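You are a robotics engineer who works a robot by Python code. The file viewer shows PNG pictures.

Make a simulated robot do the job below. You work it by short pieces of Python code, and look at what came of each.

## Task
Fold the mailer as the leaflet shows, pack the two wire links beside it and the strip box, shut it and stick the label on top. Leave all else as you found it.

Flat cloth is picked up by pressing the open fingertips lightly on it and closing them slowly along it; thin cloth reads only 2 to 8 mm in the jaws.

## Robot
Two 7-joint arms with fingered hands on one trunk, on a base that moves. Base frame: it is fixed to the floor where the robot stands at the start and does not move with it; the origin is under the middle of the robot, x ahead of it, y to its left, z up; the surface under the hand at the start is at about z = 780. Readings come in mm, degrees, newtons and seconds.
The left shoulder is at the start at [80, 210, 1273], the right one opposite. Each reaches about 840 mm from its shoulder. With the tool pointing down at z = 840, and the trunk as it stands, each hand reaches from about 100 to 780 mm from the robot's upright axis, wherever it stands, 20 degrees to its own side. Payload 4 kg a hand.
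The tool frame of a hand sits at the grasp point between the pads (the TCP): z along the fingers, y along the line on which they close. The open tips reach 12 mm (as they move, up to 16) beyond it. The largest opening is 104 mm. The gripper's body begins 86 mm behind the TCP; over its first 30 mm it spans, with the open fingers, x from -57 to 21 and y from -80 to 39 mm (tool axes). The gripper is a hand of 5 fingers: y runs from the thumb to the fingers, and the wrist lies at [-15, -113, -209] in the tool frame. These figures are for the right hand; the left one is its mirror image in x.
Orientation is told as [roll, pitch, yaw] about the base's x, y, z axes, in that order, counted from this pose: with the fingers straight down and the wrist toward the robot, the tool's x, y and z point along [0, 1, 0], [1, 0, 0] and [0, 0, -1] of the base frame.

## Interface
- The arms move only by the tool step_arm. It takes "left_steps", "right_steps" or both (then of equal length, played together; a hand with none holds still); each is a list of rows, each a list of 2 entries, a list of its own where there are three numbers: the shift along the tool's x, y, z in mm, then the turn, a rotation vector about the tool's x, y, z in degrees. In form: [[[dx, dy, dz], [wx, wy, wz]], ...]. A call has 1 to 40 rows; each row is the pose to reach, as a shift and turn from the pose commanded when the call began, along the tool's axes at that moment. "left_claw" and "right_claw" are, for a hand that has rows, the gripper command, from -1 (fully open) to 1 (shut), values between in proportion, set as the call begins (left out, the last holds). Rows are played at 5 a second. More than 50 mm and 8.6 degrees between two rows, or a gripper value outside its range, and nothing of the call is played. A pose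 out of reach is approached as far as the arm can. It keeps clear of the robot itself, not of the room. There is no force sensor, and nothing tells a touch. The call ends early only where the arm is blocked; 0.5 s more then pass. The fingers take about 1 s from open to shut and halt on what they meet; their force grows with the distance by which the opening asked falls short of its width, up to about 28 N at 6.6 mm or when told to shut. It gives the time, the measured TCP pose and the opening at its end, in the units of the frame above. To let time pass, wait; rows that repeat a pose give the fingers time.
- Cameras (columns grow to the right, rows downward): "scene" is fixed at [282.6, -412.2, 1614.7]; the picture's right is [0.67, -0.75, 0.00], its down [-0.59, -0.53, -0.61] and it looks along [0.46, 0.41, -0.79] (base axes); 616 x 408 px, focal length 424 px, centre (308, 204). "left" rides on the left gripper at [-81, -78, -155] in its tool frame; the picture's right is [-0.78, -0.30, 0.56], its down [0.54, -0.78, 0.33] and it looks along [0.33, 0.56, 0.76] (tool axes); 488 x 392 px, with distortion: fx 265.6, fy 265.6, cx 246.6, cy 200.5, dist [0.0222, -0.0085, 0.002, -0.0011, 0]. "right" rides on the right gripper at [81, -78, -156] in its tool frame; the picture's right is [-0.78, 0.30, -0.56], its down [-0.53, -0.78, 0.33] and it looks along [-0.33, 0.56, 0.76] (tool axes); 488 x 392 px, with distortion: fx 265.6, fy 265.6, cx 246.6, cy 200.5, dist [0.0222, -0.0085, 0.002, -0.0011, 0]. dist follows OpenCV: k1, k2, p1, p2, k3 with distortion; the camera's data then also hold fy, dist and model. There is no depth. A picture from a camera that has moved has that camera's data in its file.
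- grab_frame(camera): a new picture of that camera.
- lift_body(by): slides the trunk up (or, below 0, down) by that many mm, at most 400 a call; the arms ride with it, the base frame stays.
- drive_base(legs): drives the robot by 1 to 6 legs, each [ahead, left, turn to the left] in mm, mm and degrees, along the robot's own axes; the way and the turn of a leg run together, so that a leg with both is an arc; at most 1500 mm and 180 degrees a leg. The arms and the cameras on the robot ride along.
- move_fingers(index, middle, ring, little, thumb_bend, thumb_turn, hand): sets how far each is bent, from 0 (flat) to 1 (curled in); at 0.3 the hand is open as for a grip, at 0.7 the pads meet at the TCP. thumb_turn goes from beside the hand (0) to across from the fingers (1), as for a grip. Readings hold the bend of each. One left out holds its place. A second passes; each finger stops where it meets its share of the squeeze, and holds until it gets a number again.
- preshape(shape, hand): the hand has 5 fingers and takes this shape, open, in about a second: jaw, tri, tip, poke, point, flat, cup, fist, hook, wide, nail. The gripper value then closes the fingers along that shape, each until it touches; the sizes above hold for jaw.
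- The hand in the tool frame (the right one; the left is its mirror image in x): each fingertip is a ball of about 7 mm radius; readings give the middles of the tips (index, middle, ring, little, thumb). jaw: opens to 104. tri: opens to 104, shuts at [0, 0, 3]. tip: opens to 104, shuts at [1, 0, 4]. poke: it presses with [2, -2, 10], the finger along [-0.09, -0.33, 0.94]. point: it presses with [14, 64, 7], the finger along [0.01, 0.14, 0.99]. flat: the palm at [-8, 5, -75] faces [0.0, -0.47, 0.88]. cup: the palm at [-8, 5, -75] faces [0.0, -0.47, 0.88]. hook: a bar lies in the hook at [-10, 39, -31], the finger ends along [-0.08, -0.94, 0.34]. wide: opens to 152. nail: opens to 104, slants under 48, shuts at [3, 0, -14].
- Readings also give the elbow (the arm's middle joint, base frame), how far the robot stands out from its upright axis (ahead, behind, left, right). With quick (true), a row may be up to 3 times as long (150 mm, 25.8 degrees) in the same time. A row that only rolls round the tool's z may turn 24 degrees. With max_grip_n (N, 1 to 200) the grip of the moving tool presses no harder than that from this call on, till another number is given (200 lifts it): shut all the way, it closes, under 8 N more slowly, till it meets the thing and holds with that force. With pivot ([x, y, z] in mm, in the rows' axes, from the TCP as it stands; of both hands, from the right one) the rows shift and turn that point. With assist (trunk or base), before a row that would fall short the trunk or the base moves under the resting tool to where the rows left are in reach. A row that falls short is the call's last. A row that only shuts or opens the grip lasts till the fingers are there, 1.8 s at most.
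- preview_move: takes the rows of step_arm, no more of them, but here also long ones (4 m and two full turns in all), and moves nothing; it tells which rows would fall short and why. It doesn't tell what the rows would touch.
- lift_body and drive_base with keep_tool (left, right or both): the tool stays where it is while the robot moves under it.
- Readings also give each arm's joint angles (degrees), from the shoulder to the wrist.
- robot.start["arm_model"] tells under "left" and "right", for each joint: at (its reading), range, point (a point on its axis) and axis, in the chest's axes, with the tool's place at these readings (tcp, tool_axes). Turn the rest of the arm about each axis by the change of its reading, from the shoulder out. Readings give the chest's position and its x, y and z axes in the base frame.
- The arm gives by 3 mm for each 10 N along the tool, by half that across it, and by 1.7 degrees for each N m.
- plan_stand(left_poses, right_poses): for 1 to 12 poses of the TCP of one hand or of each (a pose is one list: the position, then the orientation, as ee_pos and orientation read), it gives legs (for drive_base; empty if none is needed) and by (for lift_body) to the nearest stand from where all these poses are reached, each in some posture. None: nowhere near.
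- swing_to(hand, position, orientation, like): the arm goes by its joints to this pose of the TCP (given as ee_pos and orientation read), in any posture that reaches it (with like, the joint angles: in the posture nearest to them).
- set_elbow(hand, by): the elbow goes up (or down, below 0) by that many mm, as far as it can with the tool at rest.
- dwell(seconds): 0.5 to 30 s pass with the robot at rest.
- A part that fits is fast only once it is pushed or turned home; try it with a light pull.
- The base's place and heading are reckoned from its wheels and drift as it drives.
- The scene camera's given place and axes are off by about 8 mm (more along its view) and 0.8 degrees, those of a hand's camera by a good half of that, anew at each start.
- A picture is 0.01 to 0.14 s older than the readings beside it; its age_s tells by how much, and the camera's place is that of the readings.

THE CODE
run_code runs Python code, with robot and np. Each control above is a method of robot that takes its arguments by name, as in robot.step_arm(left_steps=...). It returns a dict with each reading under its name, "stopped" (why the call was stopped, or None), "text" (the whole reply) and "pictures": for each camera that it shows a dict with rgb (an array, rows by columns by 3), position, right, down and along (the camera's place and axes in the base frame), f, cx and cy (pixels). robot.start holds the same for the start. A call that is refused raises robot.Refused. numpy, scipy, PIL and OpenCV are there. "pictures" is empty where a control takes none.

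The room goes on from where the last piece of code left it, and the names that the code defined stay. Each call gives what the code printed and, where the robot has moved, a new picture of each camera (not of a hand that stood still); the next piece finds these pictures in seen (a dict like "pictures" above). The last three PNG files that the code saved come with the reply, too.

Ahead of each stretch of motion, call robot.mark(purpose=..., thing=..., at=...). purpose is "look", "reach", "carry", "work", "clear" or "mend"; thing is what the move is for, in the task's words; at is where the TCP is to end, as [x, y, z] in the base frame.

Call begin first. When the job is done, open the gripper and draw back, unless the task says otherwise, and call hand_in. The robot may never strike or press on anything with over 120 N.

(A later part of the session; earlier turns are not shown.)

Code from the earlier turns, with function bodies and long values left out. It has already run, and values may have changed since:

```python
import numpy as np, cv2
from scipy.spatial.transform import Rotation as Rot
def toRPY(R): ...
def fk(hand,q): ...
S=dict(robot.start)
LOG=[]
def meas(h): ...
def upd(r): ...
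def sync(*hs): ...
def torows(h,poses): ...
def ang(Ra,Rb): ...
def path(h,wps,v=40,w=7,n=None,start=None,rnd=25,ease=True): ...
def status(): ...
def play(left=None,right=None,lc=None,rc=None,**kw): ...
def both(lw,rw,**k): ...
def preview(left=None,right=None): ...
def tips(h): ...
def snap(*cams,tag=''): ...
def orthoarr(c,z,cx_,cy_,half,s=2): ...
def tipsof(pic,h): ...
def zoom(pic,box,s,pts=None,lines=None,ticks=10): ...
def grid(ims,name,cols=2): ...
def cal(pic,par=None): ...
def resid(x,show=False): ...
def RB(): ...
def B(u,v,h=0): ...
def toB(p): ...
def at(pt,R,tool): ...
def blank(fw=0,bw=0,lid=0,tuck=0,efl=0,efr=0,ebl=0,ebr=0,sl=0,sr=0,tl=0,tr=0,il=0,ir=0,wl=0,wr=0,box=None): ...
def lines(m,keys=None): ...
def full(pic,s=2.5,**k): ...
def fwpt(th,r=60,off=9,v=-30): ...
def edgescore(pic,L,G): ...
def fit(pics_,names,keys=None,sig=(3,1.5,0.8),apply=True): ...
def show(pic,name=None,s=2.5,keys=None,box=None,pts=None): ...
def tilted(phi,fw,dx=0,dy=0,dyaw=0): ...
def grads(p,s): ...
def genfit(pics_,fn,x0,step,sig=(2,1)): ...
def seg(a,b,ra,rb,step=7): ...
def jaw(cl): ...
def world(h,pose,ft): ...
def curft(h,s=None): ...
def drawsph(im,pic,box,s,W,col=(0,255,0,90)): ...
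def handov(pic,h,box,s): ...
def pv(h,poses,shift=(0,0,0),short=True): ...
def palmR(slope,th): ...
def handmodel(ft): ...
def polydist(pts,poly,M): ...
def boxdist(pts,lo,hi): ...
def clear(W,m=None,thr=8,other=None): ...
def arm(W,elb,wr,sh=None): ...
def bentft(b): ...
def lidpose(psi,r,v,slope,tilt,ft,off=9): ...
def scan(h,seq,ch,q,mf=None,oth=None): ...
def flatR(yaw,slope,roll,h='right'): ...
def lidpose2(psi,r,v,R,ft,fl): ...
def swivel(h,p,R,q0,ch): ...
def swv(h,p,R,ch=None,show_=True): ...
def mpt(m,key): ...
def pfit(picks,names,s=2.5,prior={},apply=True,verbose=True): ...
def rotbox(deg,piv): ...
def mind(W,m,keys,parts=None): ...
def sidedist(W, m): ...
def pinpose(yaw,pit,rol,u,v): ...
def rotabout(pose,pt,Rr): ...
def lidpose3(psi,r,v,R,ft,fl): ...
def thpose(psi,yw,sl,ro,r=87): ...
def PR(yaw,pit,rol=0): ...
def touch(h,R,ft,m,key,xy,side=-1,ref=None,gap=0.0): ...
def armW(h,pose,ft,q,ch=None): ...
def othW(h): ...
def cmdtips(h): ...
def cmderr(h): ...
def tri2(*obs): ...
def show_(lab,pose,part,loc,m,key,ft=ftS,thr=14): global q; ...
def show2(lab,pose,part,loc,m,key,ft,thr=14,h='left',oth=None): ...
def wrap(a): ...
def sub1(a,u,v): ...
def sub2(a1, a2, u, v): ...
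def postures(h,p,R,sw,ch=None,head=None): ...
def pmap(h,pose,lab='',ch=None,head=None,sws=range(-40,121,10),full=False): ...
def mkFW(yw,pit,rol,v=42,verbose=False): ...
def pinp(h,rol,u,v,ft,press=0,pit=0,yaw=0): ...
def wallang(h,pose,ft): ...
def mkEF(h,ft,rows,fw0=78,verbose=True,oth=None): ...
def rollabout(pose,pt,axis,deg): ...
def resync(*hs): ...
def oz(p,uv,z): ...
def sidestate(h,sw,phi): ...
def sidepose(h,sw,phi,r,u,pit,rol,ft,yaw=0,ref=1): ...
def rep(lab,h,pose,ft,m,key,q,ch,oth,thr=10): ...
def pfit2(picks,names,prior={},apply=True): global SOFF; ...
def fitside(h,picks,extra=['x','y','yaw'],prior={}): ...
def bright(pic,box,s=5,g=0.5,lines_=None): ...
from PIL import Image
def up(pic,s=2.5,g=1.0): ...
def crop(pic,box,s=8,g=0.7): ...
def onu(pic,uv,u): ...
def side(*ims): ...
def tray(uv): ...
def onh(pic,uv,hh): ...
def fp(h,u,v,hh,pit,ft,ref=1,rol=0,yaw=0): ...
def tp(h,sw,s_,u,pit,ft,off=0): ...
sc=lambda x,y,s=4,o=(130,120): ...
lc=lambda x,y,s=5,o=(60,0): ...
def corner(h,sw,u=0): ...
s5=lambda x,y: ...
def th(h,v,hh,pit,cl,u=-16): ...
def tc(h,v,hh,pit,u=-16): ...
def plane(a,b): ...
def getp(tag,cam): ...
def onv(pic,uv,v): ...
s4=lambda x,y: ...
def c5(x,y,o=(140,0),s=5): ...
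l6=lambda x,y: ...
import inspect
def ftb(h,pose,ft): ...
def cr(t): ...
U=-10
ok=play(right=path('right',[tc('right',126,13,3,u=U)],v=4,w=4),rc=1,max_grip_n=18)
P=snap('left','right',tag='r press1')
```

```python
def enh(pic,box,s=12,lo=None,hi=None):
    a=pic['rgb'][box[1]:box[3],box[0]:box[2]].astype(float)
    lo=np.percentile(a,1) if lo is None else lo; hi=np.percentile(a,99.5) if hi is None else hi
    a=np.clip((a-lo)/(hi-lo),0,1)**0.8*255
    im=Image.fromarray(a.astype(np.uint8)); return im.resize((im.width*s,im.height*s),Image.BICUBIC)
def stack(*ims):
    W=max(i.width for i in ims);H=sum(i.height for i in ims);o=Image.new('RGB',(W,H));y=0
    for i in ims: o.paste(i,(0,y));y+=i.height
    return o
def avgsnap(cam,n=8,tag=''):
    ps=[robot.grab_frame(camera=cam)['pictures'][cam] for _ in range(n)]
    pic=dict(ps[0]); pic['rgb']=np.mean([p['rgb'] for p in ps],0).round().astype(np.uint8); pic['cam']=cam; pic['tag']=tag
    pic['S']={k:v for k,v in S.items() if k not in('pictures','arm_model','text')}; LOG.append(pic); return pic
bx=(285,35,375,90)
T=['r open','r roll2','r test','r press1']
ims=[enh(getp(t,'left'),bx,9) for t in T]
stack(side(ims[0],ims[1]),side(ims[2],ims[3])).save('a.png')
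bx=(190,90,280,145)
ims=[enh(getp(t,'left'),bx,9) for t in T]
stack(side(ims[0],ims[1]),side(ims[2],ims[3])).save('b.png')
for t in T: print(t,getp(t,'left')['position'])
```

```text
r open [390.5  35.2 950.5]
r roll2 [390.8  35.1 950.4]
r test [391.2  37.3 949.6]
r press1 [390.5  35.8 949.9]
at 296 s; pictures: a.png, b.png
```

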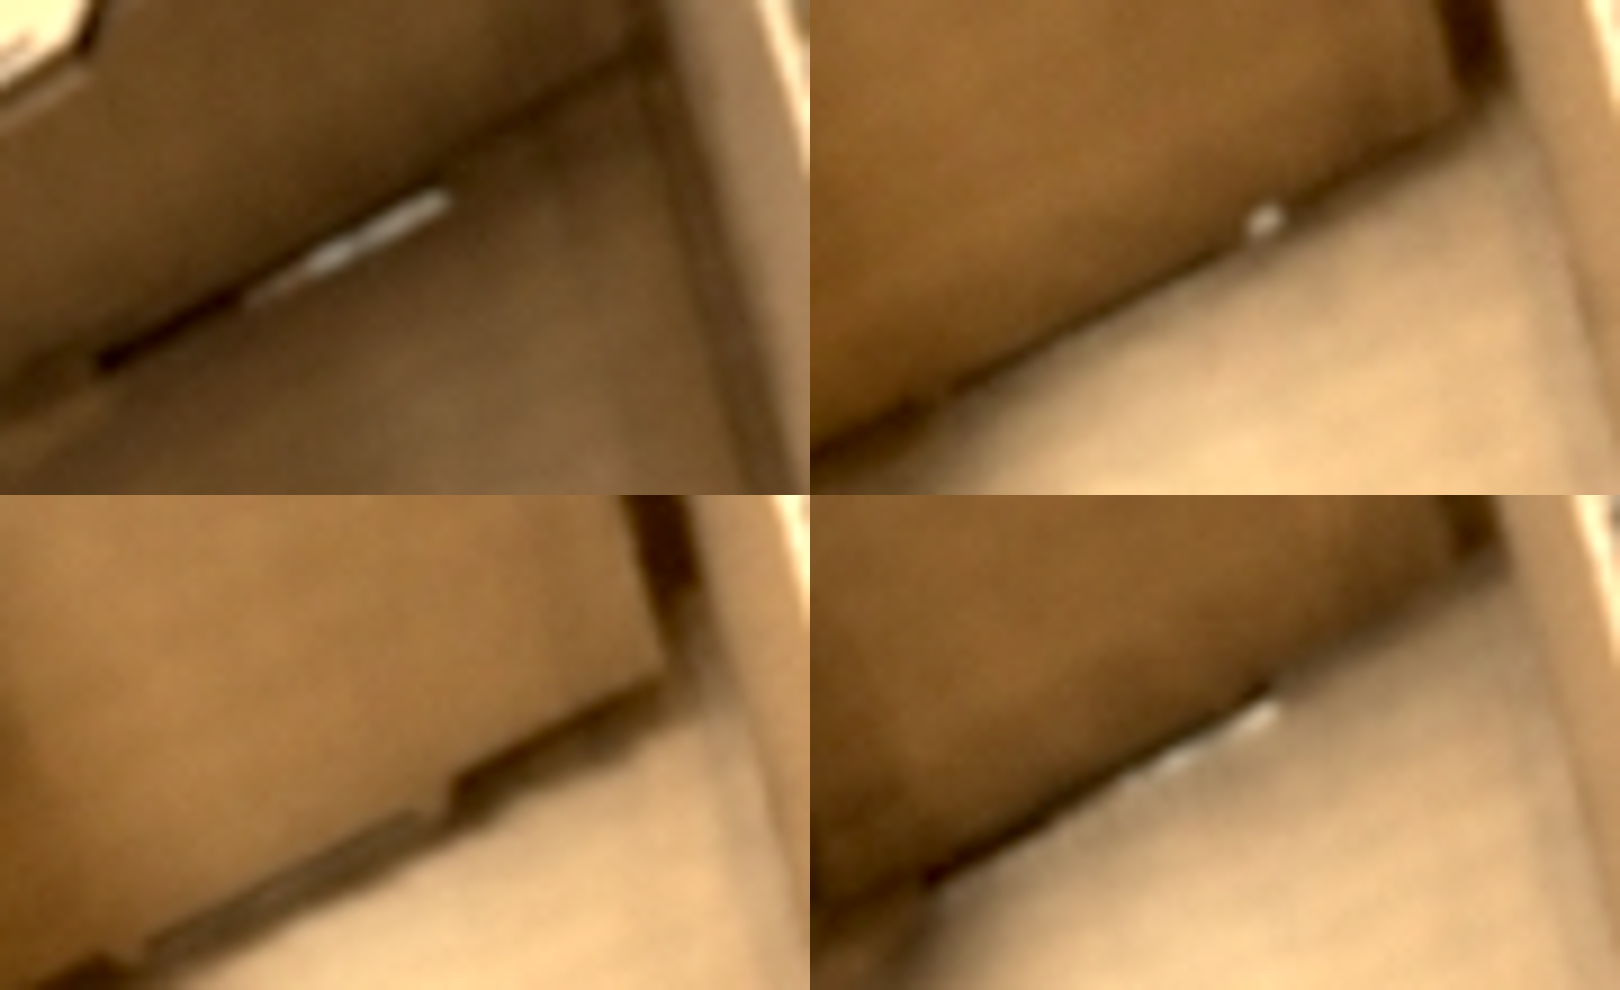

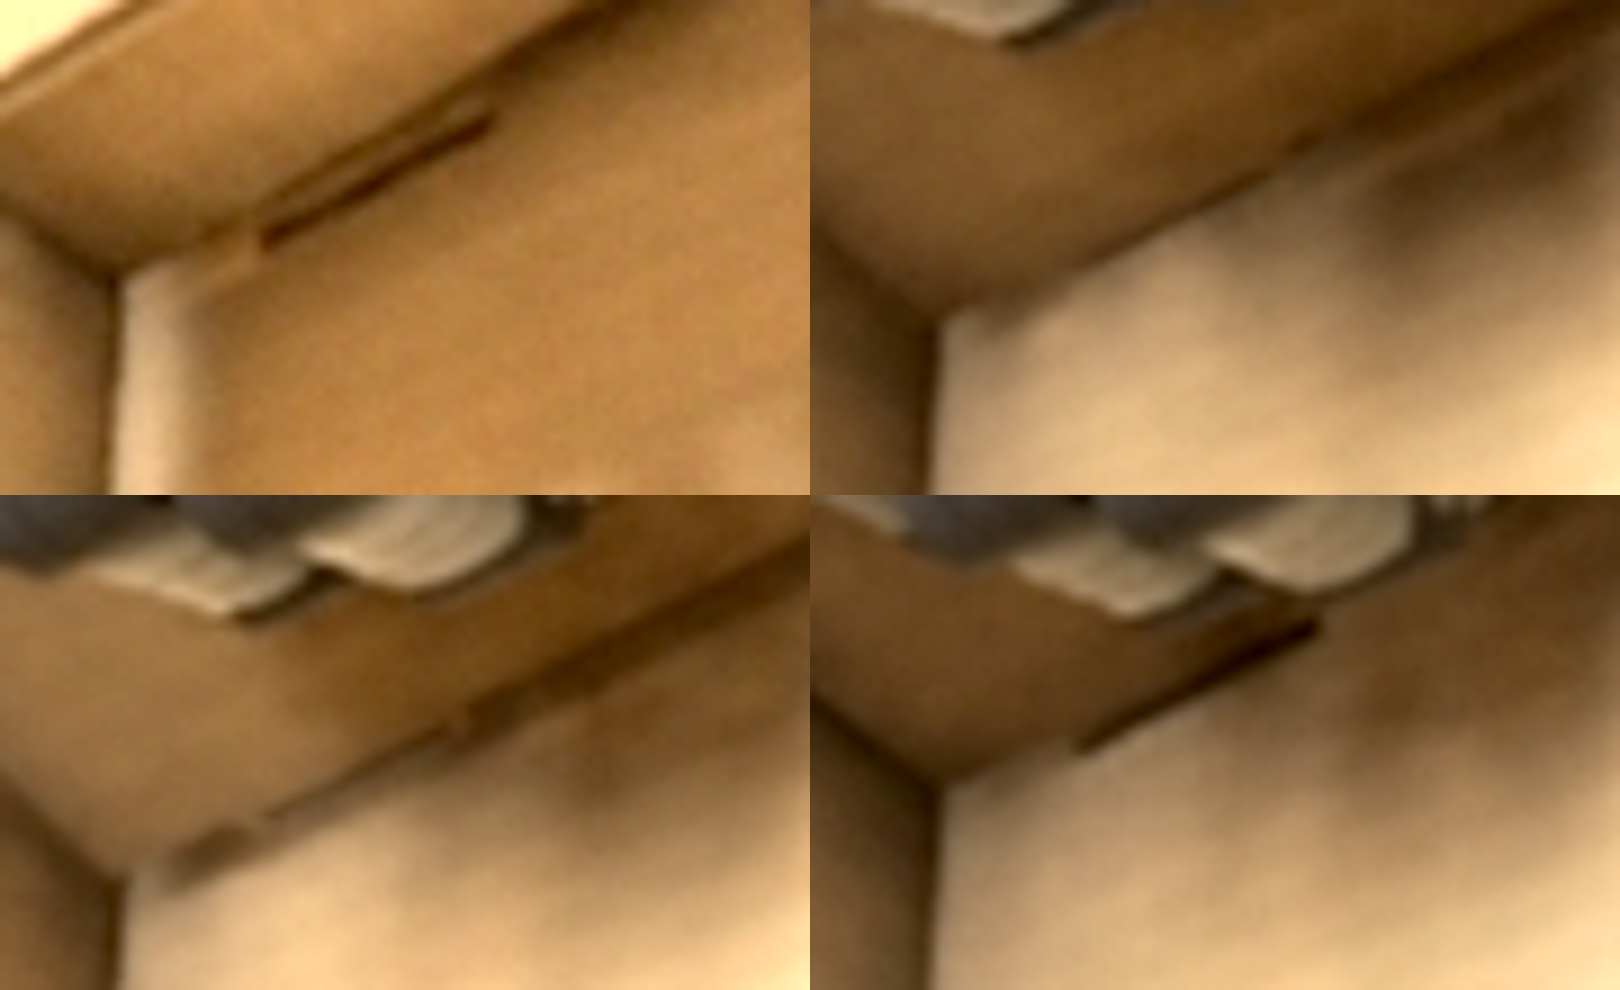

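```python
ok=play(right=path('right',[tc('right',126,12,3,u=U)],n=4),rc=1,max_grip_n=6)
status();print(np.round([toB(t) for t in tips('right')],1))
P=snap('left','right',tag='r press2')
side(up(P['left'],1.6,0.7),up(P['right'],1.6,0.8)).save('a.png')
T=['r press1','r press2']
stack(side(*[enh(getp(t,'left'),(285,35,375,90),9) for t in T]),side(*[enh(getp(t,'left'),(190,90,280,145),9) for t in T])).save('b.png')
```

```text
left [495.1  -2.7 794.8] [  0.2  -0.2 -66.4] err [ 0.6 -1.9  9.8] dang [-0.1 -0.3  0.1] gap 51.0 q [-64.3, 0.3, 42.2, 100.6, 26.0, -73.9, -46.0] elb [192.3, 216.6, 927.9]
right [ 478.7 -163.5  796.4] [-0.4 -3.1 93.5] err [-0.8 -0.9  1.9] dang [ 0.1 -0.4 -0.1] gap 12.2 q [65.9, 70.9, -123.5, 95.3, 111.3, -43.2, -81.5] elb [316.6, -476.8, 1140.5]
t 297.4 chest [133.1, -2.1, 1226.3] [126.8, 2.0, 0.3]
[[ -17.4 -116.6   11.1]
 [   0.8 -114.7   11.7]
 [  15.6 -114.7   13.9]
 [  30.4 -115.8   27. ]
 [ -11.3 -136.8   12. ]]
at 297 s; pictures: scene, right, a.png, b.png
```

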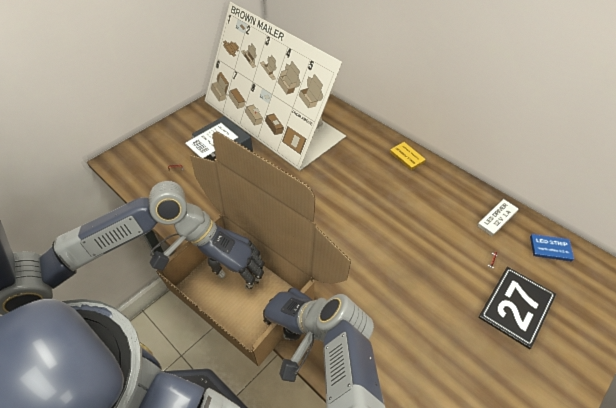

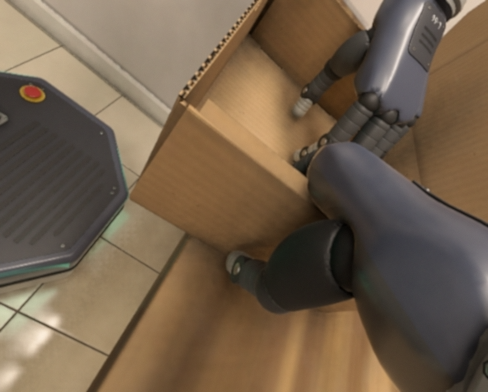

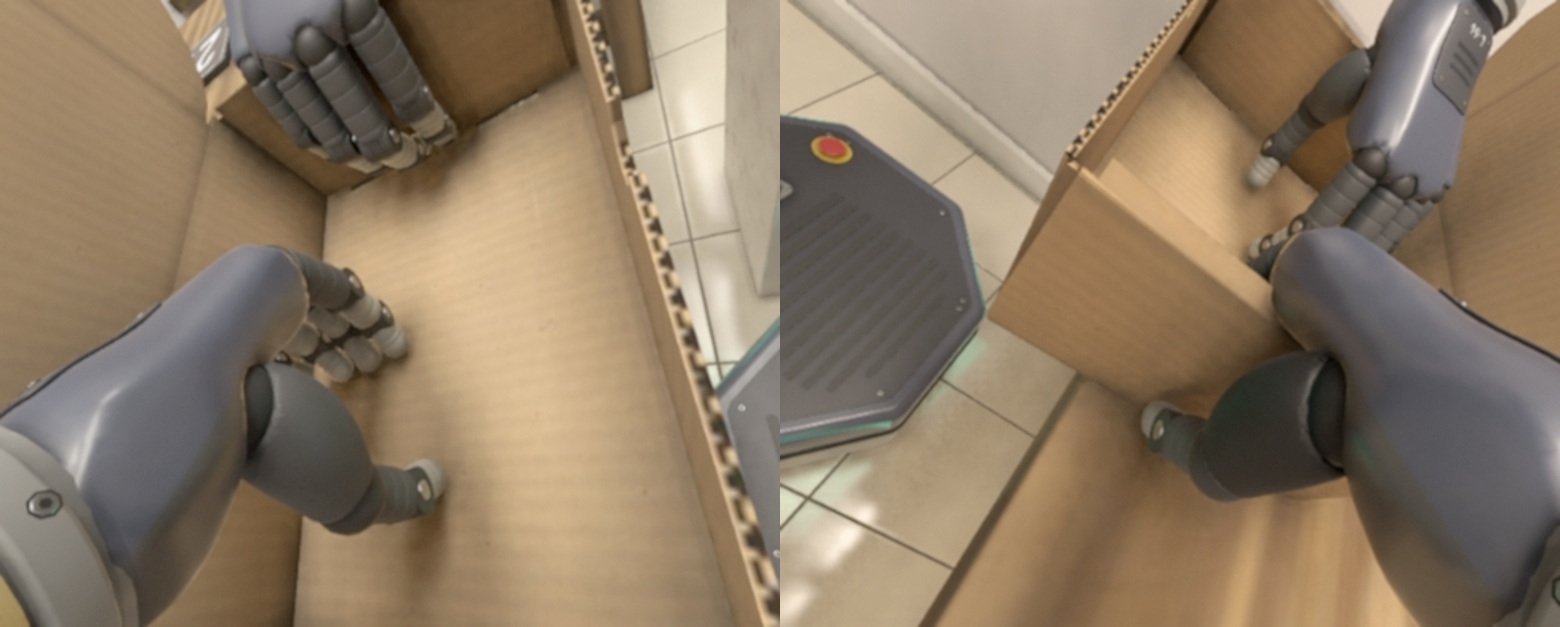

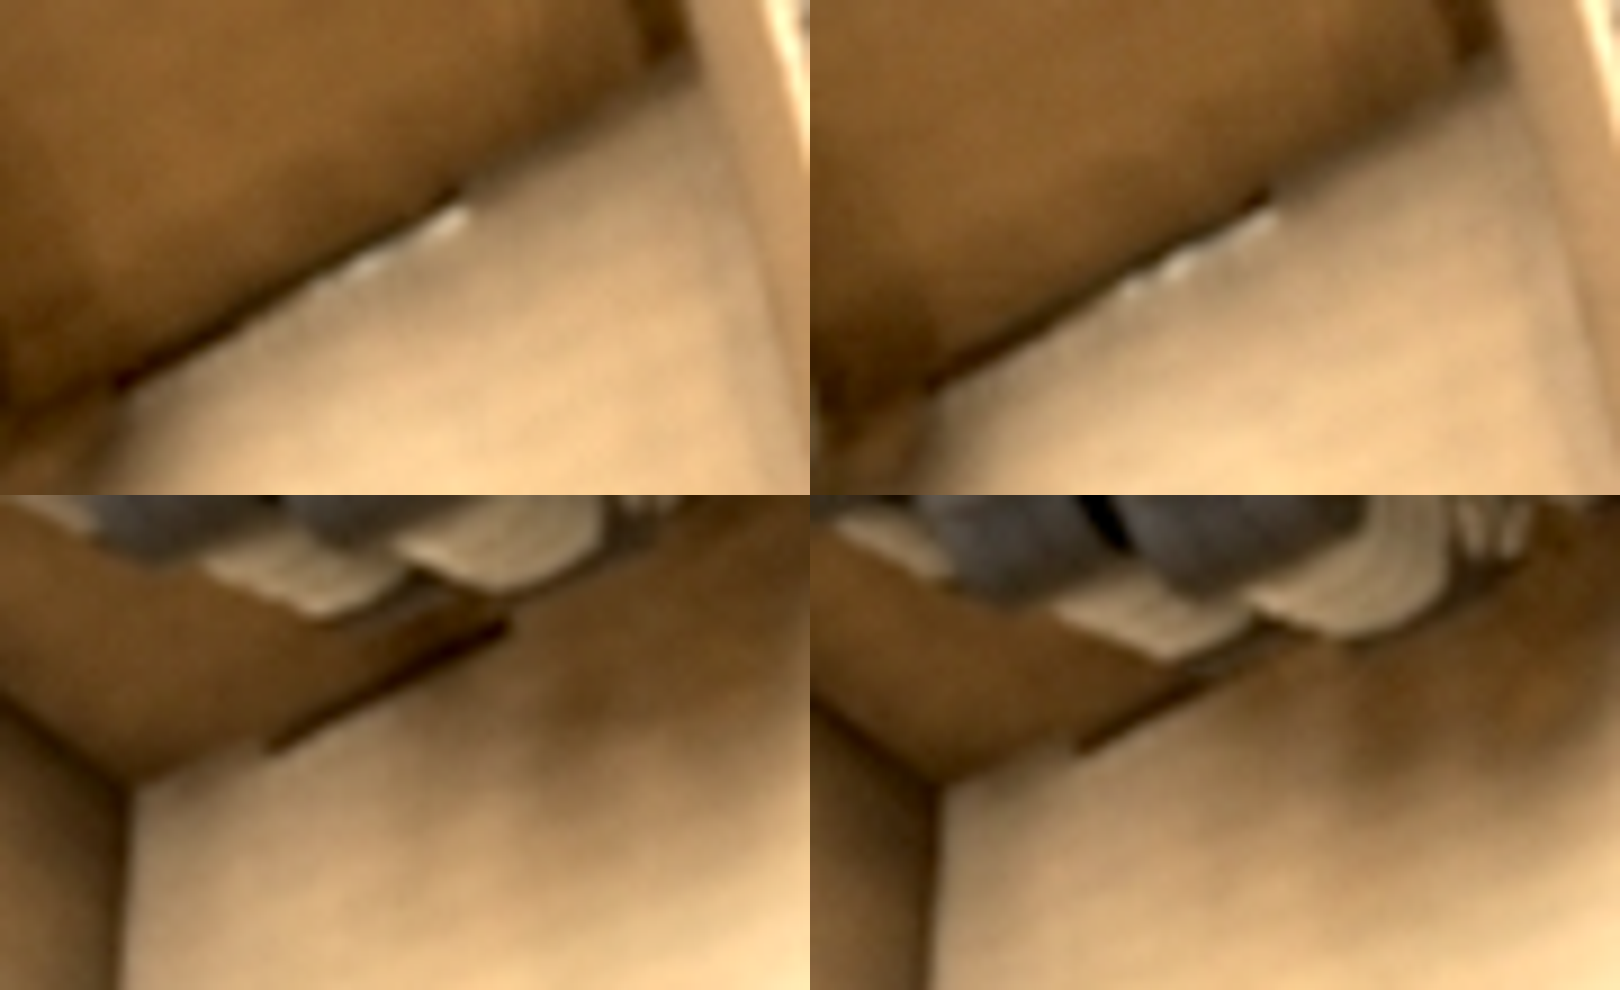

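```python
a=enh(getp('ctx start','left'),(225,10,300,70),10)
b=enh(getp('r roll1','left'),(270,65,345,125),10)
c=enh(getp('r test','left'),(280,50,355,110),10)
d=enh(getp('r open','left'),(230,25,305,85),10)
stack(side(a,b),side(c,d)).save('a.png')
a=enh(getp('ctx start','right'),(195,145,270,205),10)
b=enh(getp('sl home','right'),(150,40,225,100),10)
c=enh(getp('sl home3','right'),(165,55,240,115),10)
d=enh(getp('sl test','right'),(165,55,240,115),10)
stack(side(a,b),side(c,d)).save('b.png')
```

```text
at 297 s; pictures: a.png, b.png
```

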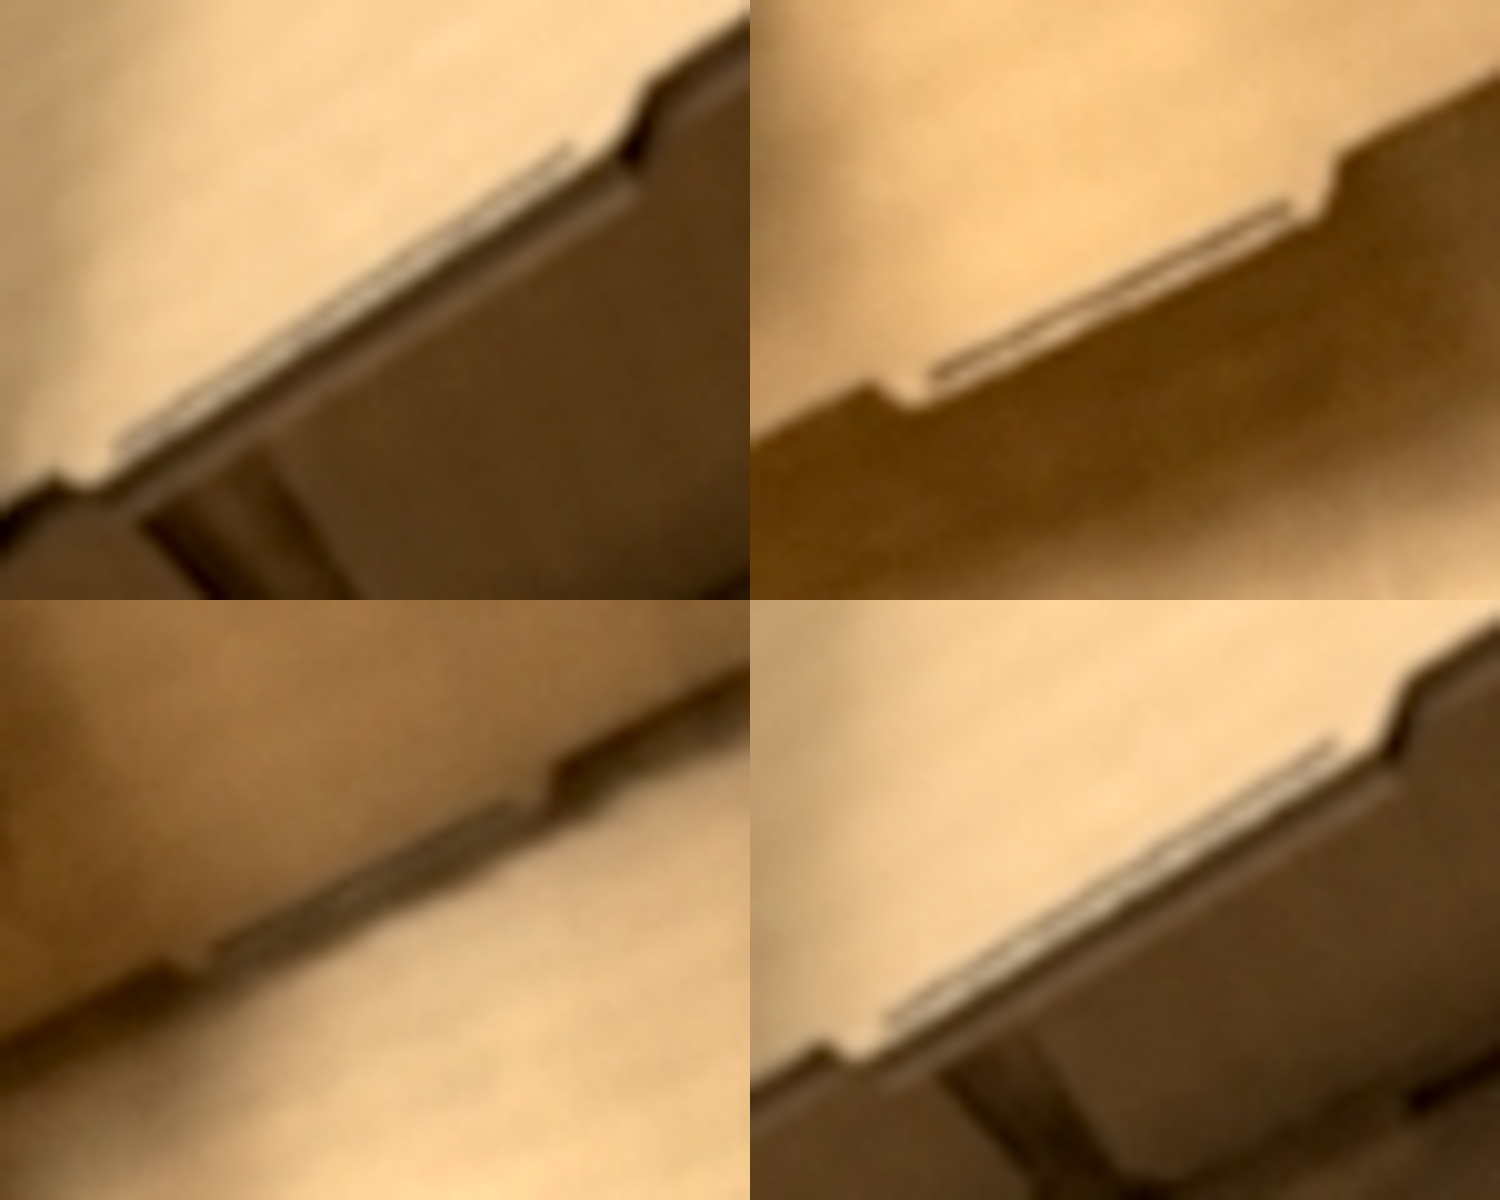

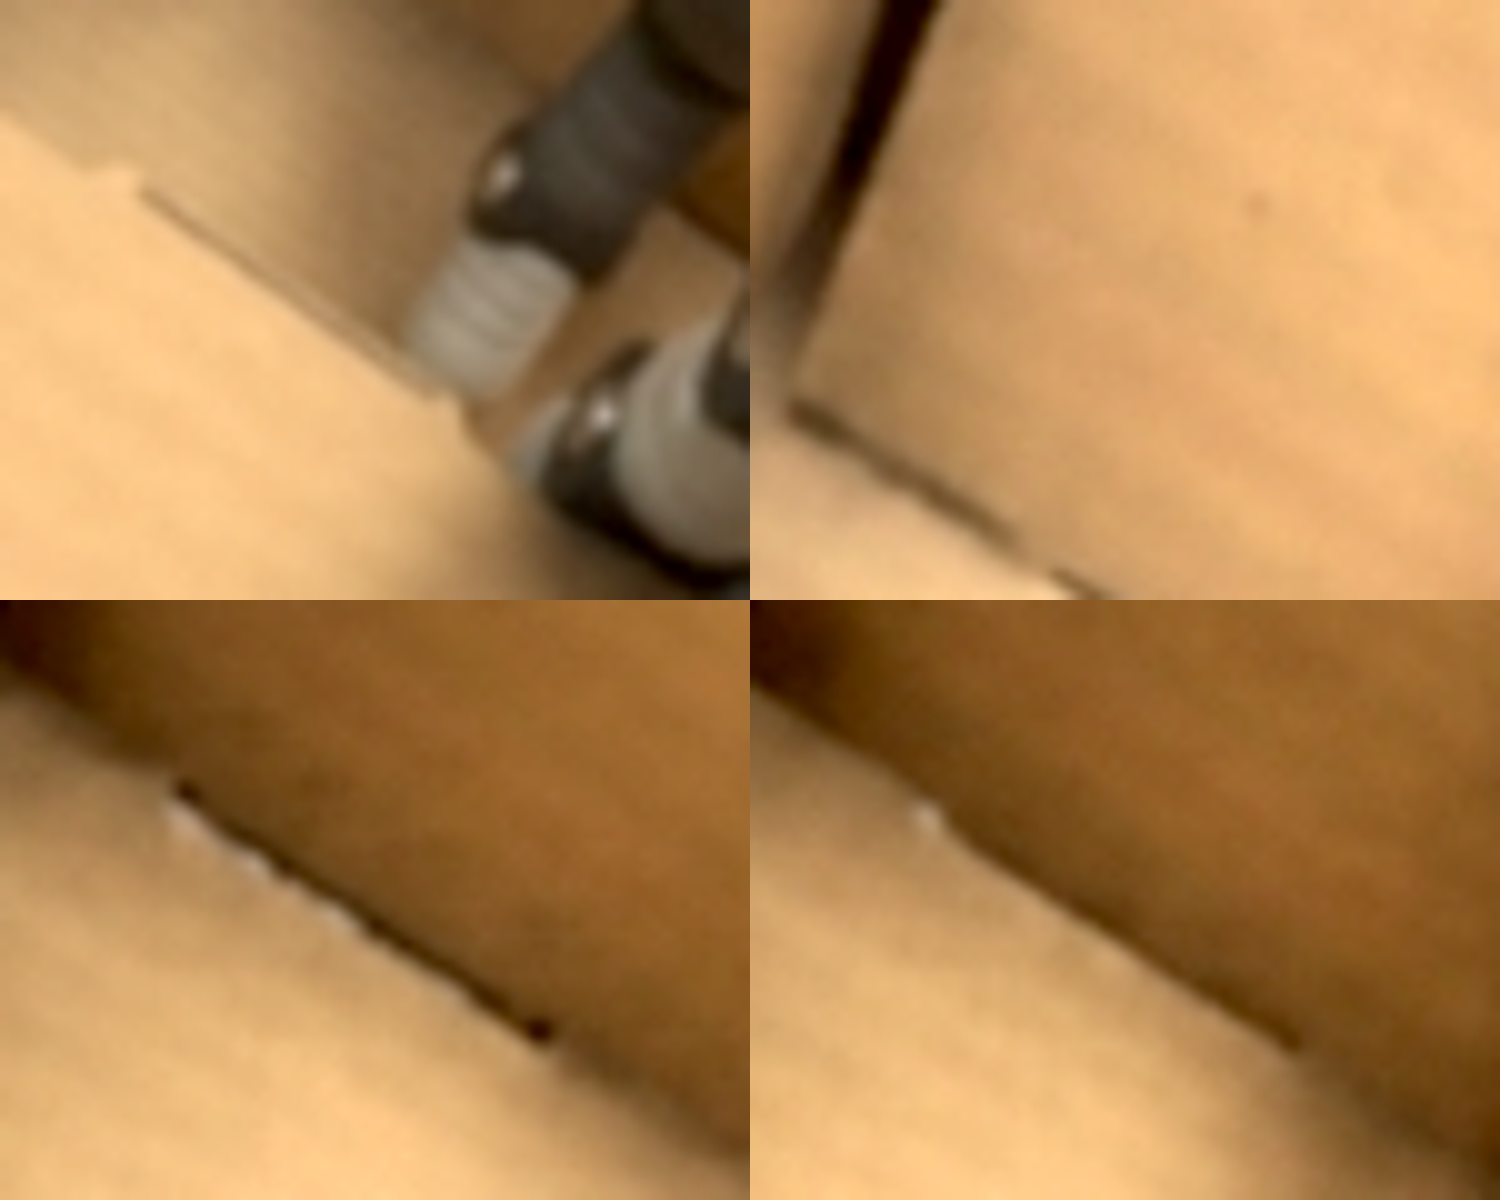

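```python
import types
from PIL import ImageDraw
def sideplot(h,poses,fts,extra=None,sc_=4):
    ims=[]
    for pose,ft in zip(poses,fts):
        im=Image.new('RGB',(500,800),'white');d=ImageDraw.Draw(im)
        X=lambda v,hh:((v+185)*sc_,780-hh*sc_)
        W=world(h,pose,ft)
        for k,v in W.items():
            for q in v:
                b=toB(q[:3]);x,y=X(b[1],b[2]);r=q[3]*sc_
                d.ellipse([x-r,y-r,x+r,y+r],outline='blue' if 'th' in k else 'gray')
        d.rectangle([*X(-133,92),*X(-122,0)],outline='red'); d.line([X(-185,1.5),X(-60,1.5)],fill='red')
        ims.append(im)
    return side(*ims)
ft=curft('right')
sideplot('right',[meas('right'),tc('right',126,15,14,u=U),tc('right',126,17,25,u=U)],[ft]*3).save('a.png')
im=up(P['right'],2.5); 
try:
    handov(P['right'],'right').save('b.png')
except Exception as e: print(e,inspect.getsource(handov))
```

```text
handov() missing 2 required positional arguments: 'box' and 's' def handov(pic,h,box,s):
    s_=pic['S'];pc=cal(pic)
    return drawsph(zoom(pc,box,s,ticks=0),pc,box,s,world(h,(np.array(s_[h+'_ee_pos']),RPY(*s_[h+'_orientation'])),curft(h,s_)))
at 297 s; pictures: a.png
```

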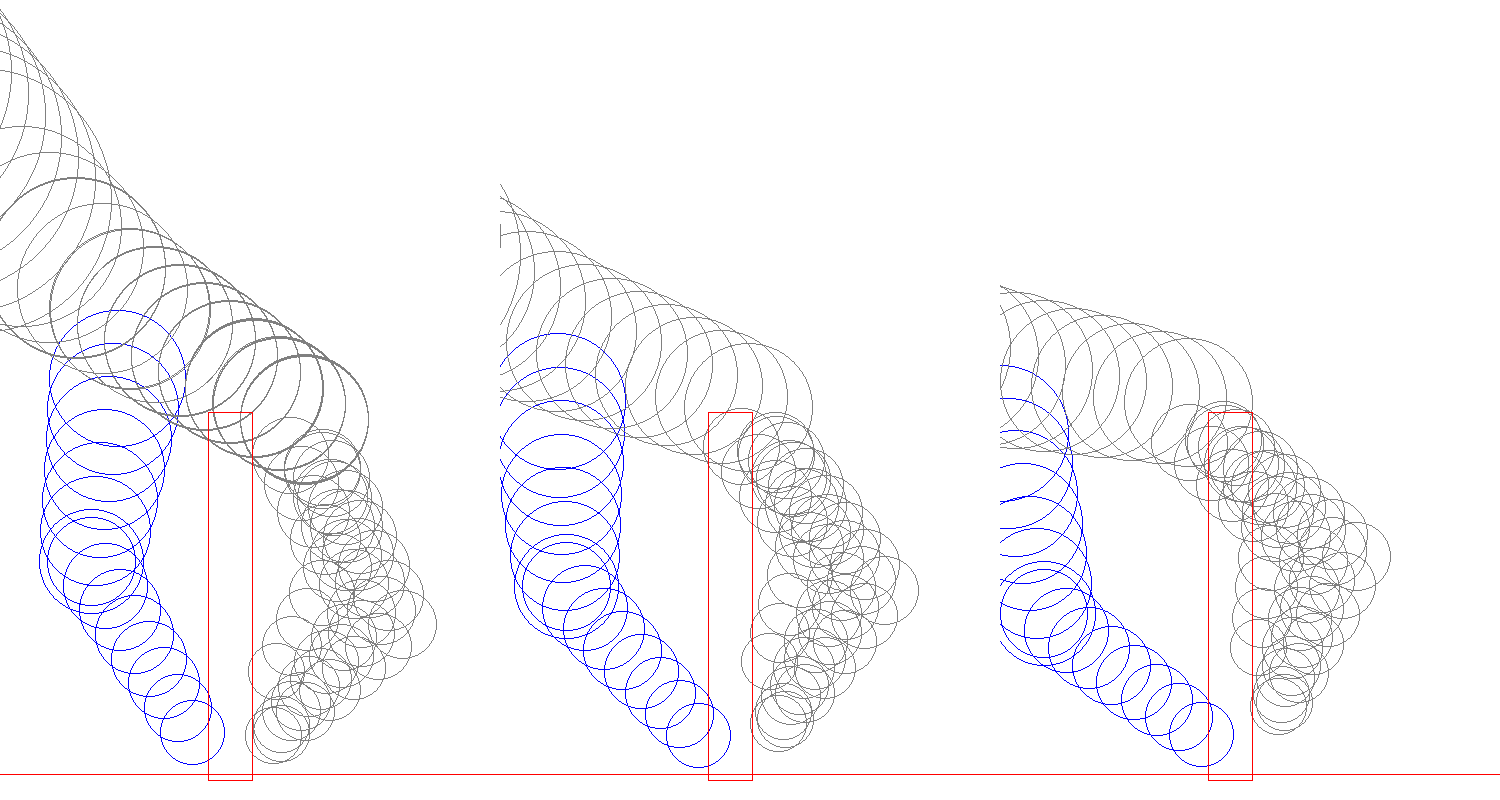

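```python
ok=play(right=path('right',[tc('right',126,13,17,u=U)],v=4,w=3.5),rc=1,max_grip_n=9)
status();print(np.round([toB(t) for t in tips('right')],1))
P=snap('left','right',tag='r press3')
side(up(P['left'],1.6,0.7),up(P['right'],1.6,0.8)).save('a.png')
T=['r press2','r press3']
stack(side(*[enh(getp(t,'left'),(285,35,375,90),9) for t in T]),side(*[enh(getp(t,'left'),(115,40,205,95),9) for t in T])).save('b.png')
```

```text
left [495.2  -2.4 794.9] [  0.3  -0.4 -66.6] err [ 0.7 -1.6  9.9] dang [-0.2 -0.4 -0.1] gap 52.1 q [-64.3, 0.3, 42.1, 100.3, 26.0, -73.6, -46.1] elb [192.6, 215.1, 926.7]
right [ 477.7 -159.4  797.8] [ -0.5 -14.7  95.3] err [-1.8  3.2  2.3] dang [-2.3 -0.7  1.6] gap 13.1 q [72.2, 62.8, -119.4, 87.7, 121.2, -54.4, -99.1] elb [281.7, -473.8, 1100.3]
t 299.1 chest [131.6, 0.9, 1228.3] [126.8, 2.0, 0.3]
[[ -17.8 -110.6   14.6]
 [  -2.4 -109.4   15.2]
 [  15.1 -111.3   17.8]
 [  30.9 -108.5   31. ]
 [ -11.4 -136.3    8.7]]
at 299 s; pictures: scene, right, a.png, b.png
```

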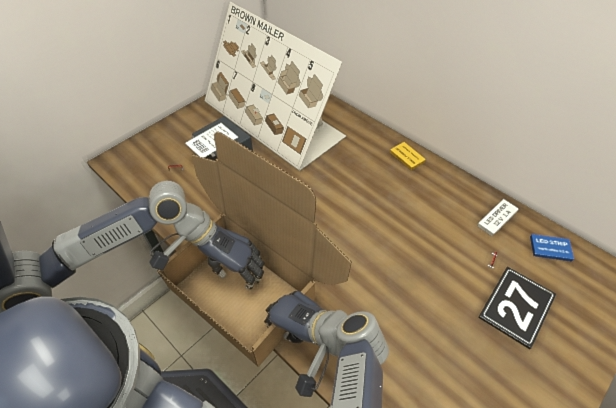

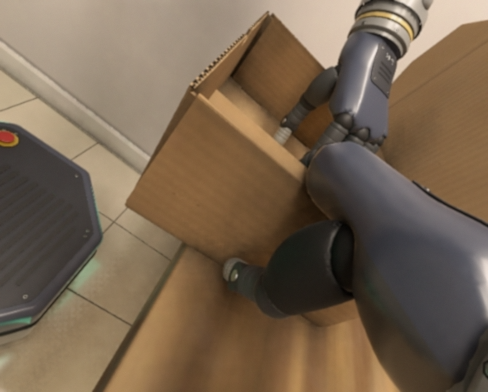

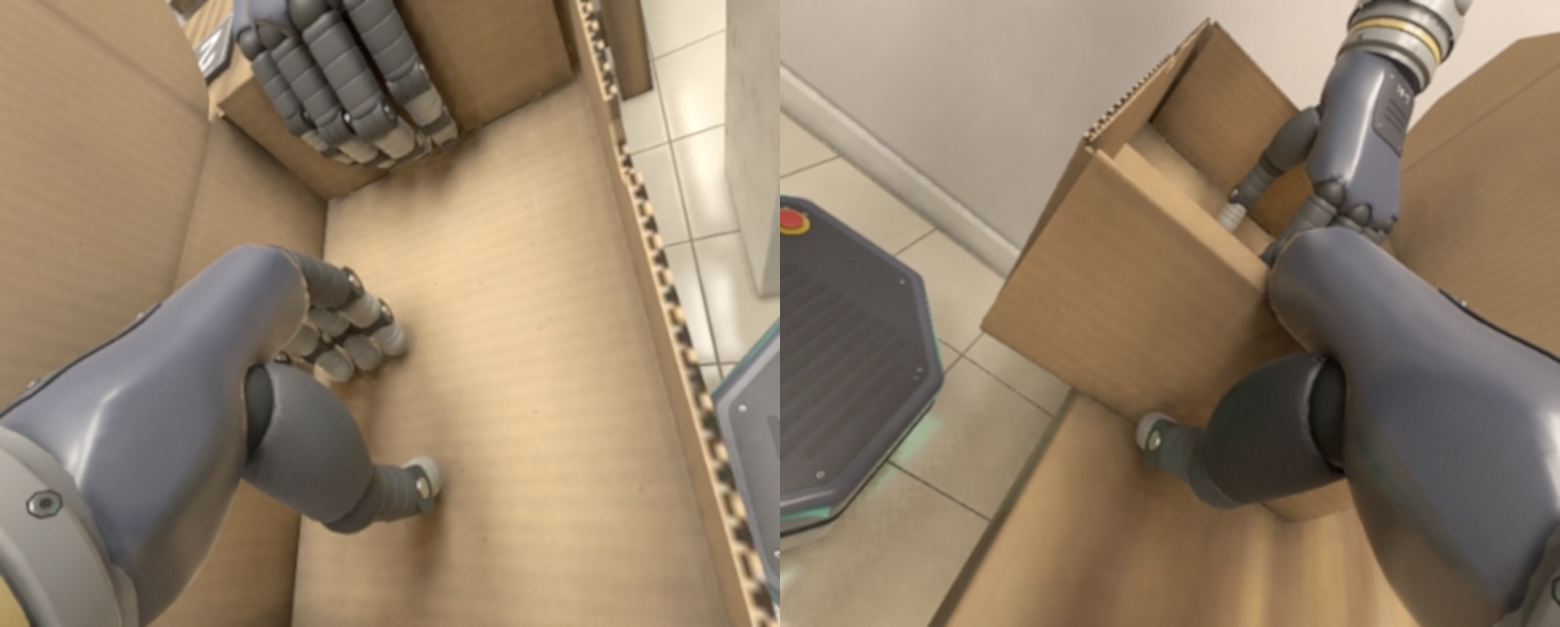

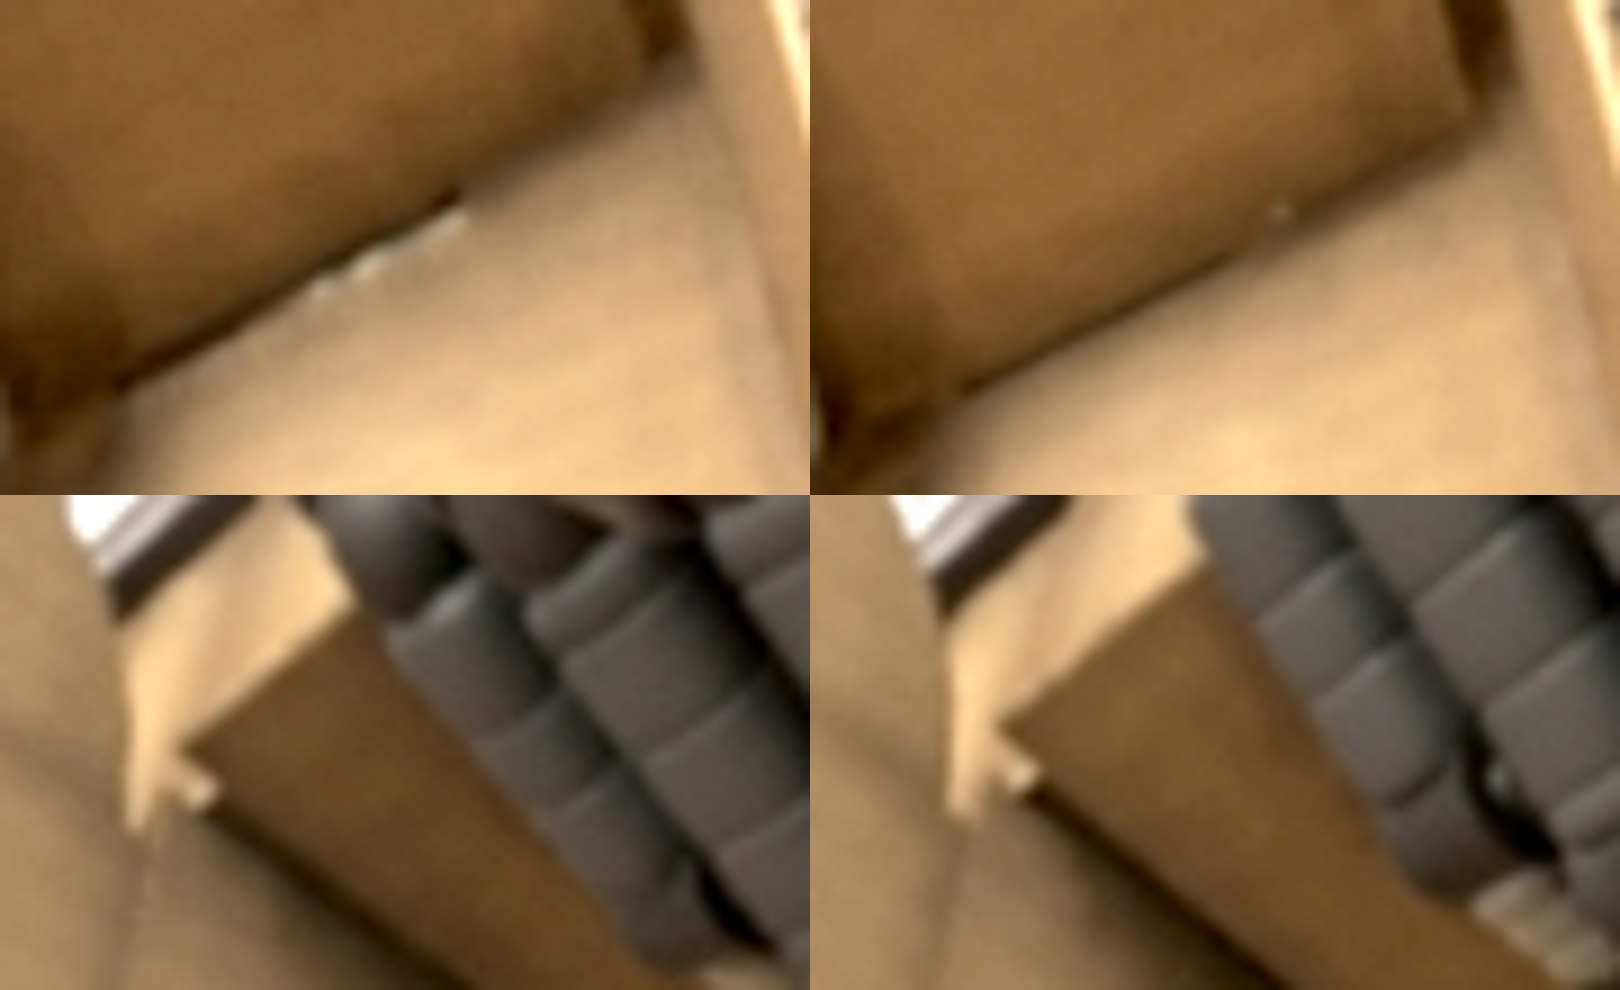

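```python
def tcr(v,hh,pit,rol,u):
    p,R=tc('right',v,hh,pit,u=u)
    ax=RB()@np.array([0,1,0]) if callable(RB) else RB@np.array([0,1,0])
    return (p,Rot.from_rotvec(-np.radians(rol)*ax).as_matrix()@R)
ps=tcr(126.5,34,4,28,22)
for nm,q in (('wrist',[-15,-113,-209]),('cam',[81,-78,-156]),('palm edge',[15,5,-82]),('little',[-42,10,-12]),('index',[6,8,4])):
    w=ps[0]+ps[1]@np.array(q,float); print(nm,np.round(toB(w)),np.round(w))
pmap('right',ps,'rolled')
pl=path('right',[tcr(126.5,18,4,6,-4),ps],v=8,w=5)
print(len(pl)); pv('right',pl)
print(clear(world('right',ps,curft('right')),None,8,world('left',meas('left'),curft('left'))))
```

```text
wrist [ -59. -254.  218.] [ 439. -293. 1001.]
cam [-120. -215.  129.] [ 375. -258.  911.]
palm edge [ -30. -127.   99.] [ 460. -165.  882.]
little [  53. -117.   65.] [ 542. -150.  847.]
index [  18. -118.   28.] [ 507. -153.  811.]
rolled [ 511. -161.  816.]
    q2q6 +- sw [-40, -30, -20, 60, 70, 80, 90, 100, 110] best 90 [85, 72, -127, 111, 101, -27, -97] [236, -485, 1115]
    q2q6 -- sw [-30, -20, -10, 0, 10, 20, 30, 40, 50, 60, 70, 80, 90] best 30 [-57, -21, 58, 107, 62, -73, -106] [142, -316, 956]
    q2q6 -+ sw [-30, -20, -10, 0, 10, 20, 30, 40, 50, 60, 70, 80, 90] best 30 [-57, -21, 58, 107, -118, 73, 74] [142, -316, 956]
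    q2q6 ++ sw [-30, -20, 60, 70, 80, 90, 100, 110, 120] best 90 [85, 72, -127, 111, -79, 27, 83] [236, -485, 1115]
9
at 299 s; pictures: scene
```

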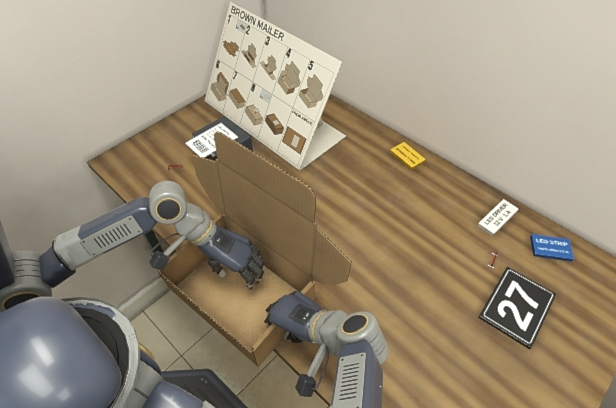

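```python
print(pv('right',pl))
robot.mark(purpose='mend',thing='mailer right side flap tabs into slots',at=[float(x) for x in tcr(126.5,22,4,28,22)[0]])
ok=play(right=pl,rc=1,max_grip_n=7)
status();print(np.round([toB(t) for t in tips('right')],1))
P=snap('left','right',tag='r rolled')
side(up(P['left'],1.6,0.7),up(P['right'],1.6,0.8)).save('a.png')
T=['r press2','r rolled']
stack(side(*[enh(getp(t,'left'),(285,35,375,90),9) for t in T]),side(*[enh(getp(t,'left'),(115,40,205,95),9) for t in T])).save('b.png')
```

```text
every row is in reach
left [498.1  -3.9 793.8] [  0.4  -0.3 -66.2] err [ 3.6 -3.1  8.8] dang [-0.1 -0.5  0.3] gap 51.5 q [-64.3, 0.2, 42.2, 100.4, 26.0, -73.5, -46.0] elb [192.6, 215.1, 926.7]
right [ 510.6 -162.5  815.1] [-28.   -3.4  95.7] err [-0.9 -1.4 -1.4] dang [-0.1  0.   0.3] gap 8.8 q [80.5, 67.1, -128.2, 105.7, 98.5, -24.6, -96.9] elb [242.9, -492.1, 1122.6]
t 301.4 chest [131.2, -1.1, 1228.4] [126.8, 1.9, 0.3]
[[  17.1 -115.9   28.2]
 [  31.1 -116.1   34.8]
 [  44.8 -116.9   45.5]
 [  51.8 -115.    65. ]
 [  21.9 -137.7   29.4]]
at 301 s; pictures: scene, right, a.png, b.png
```

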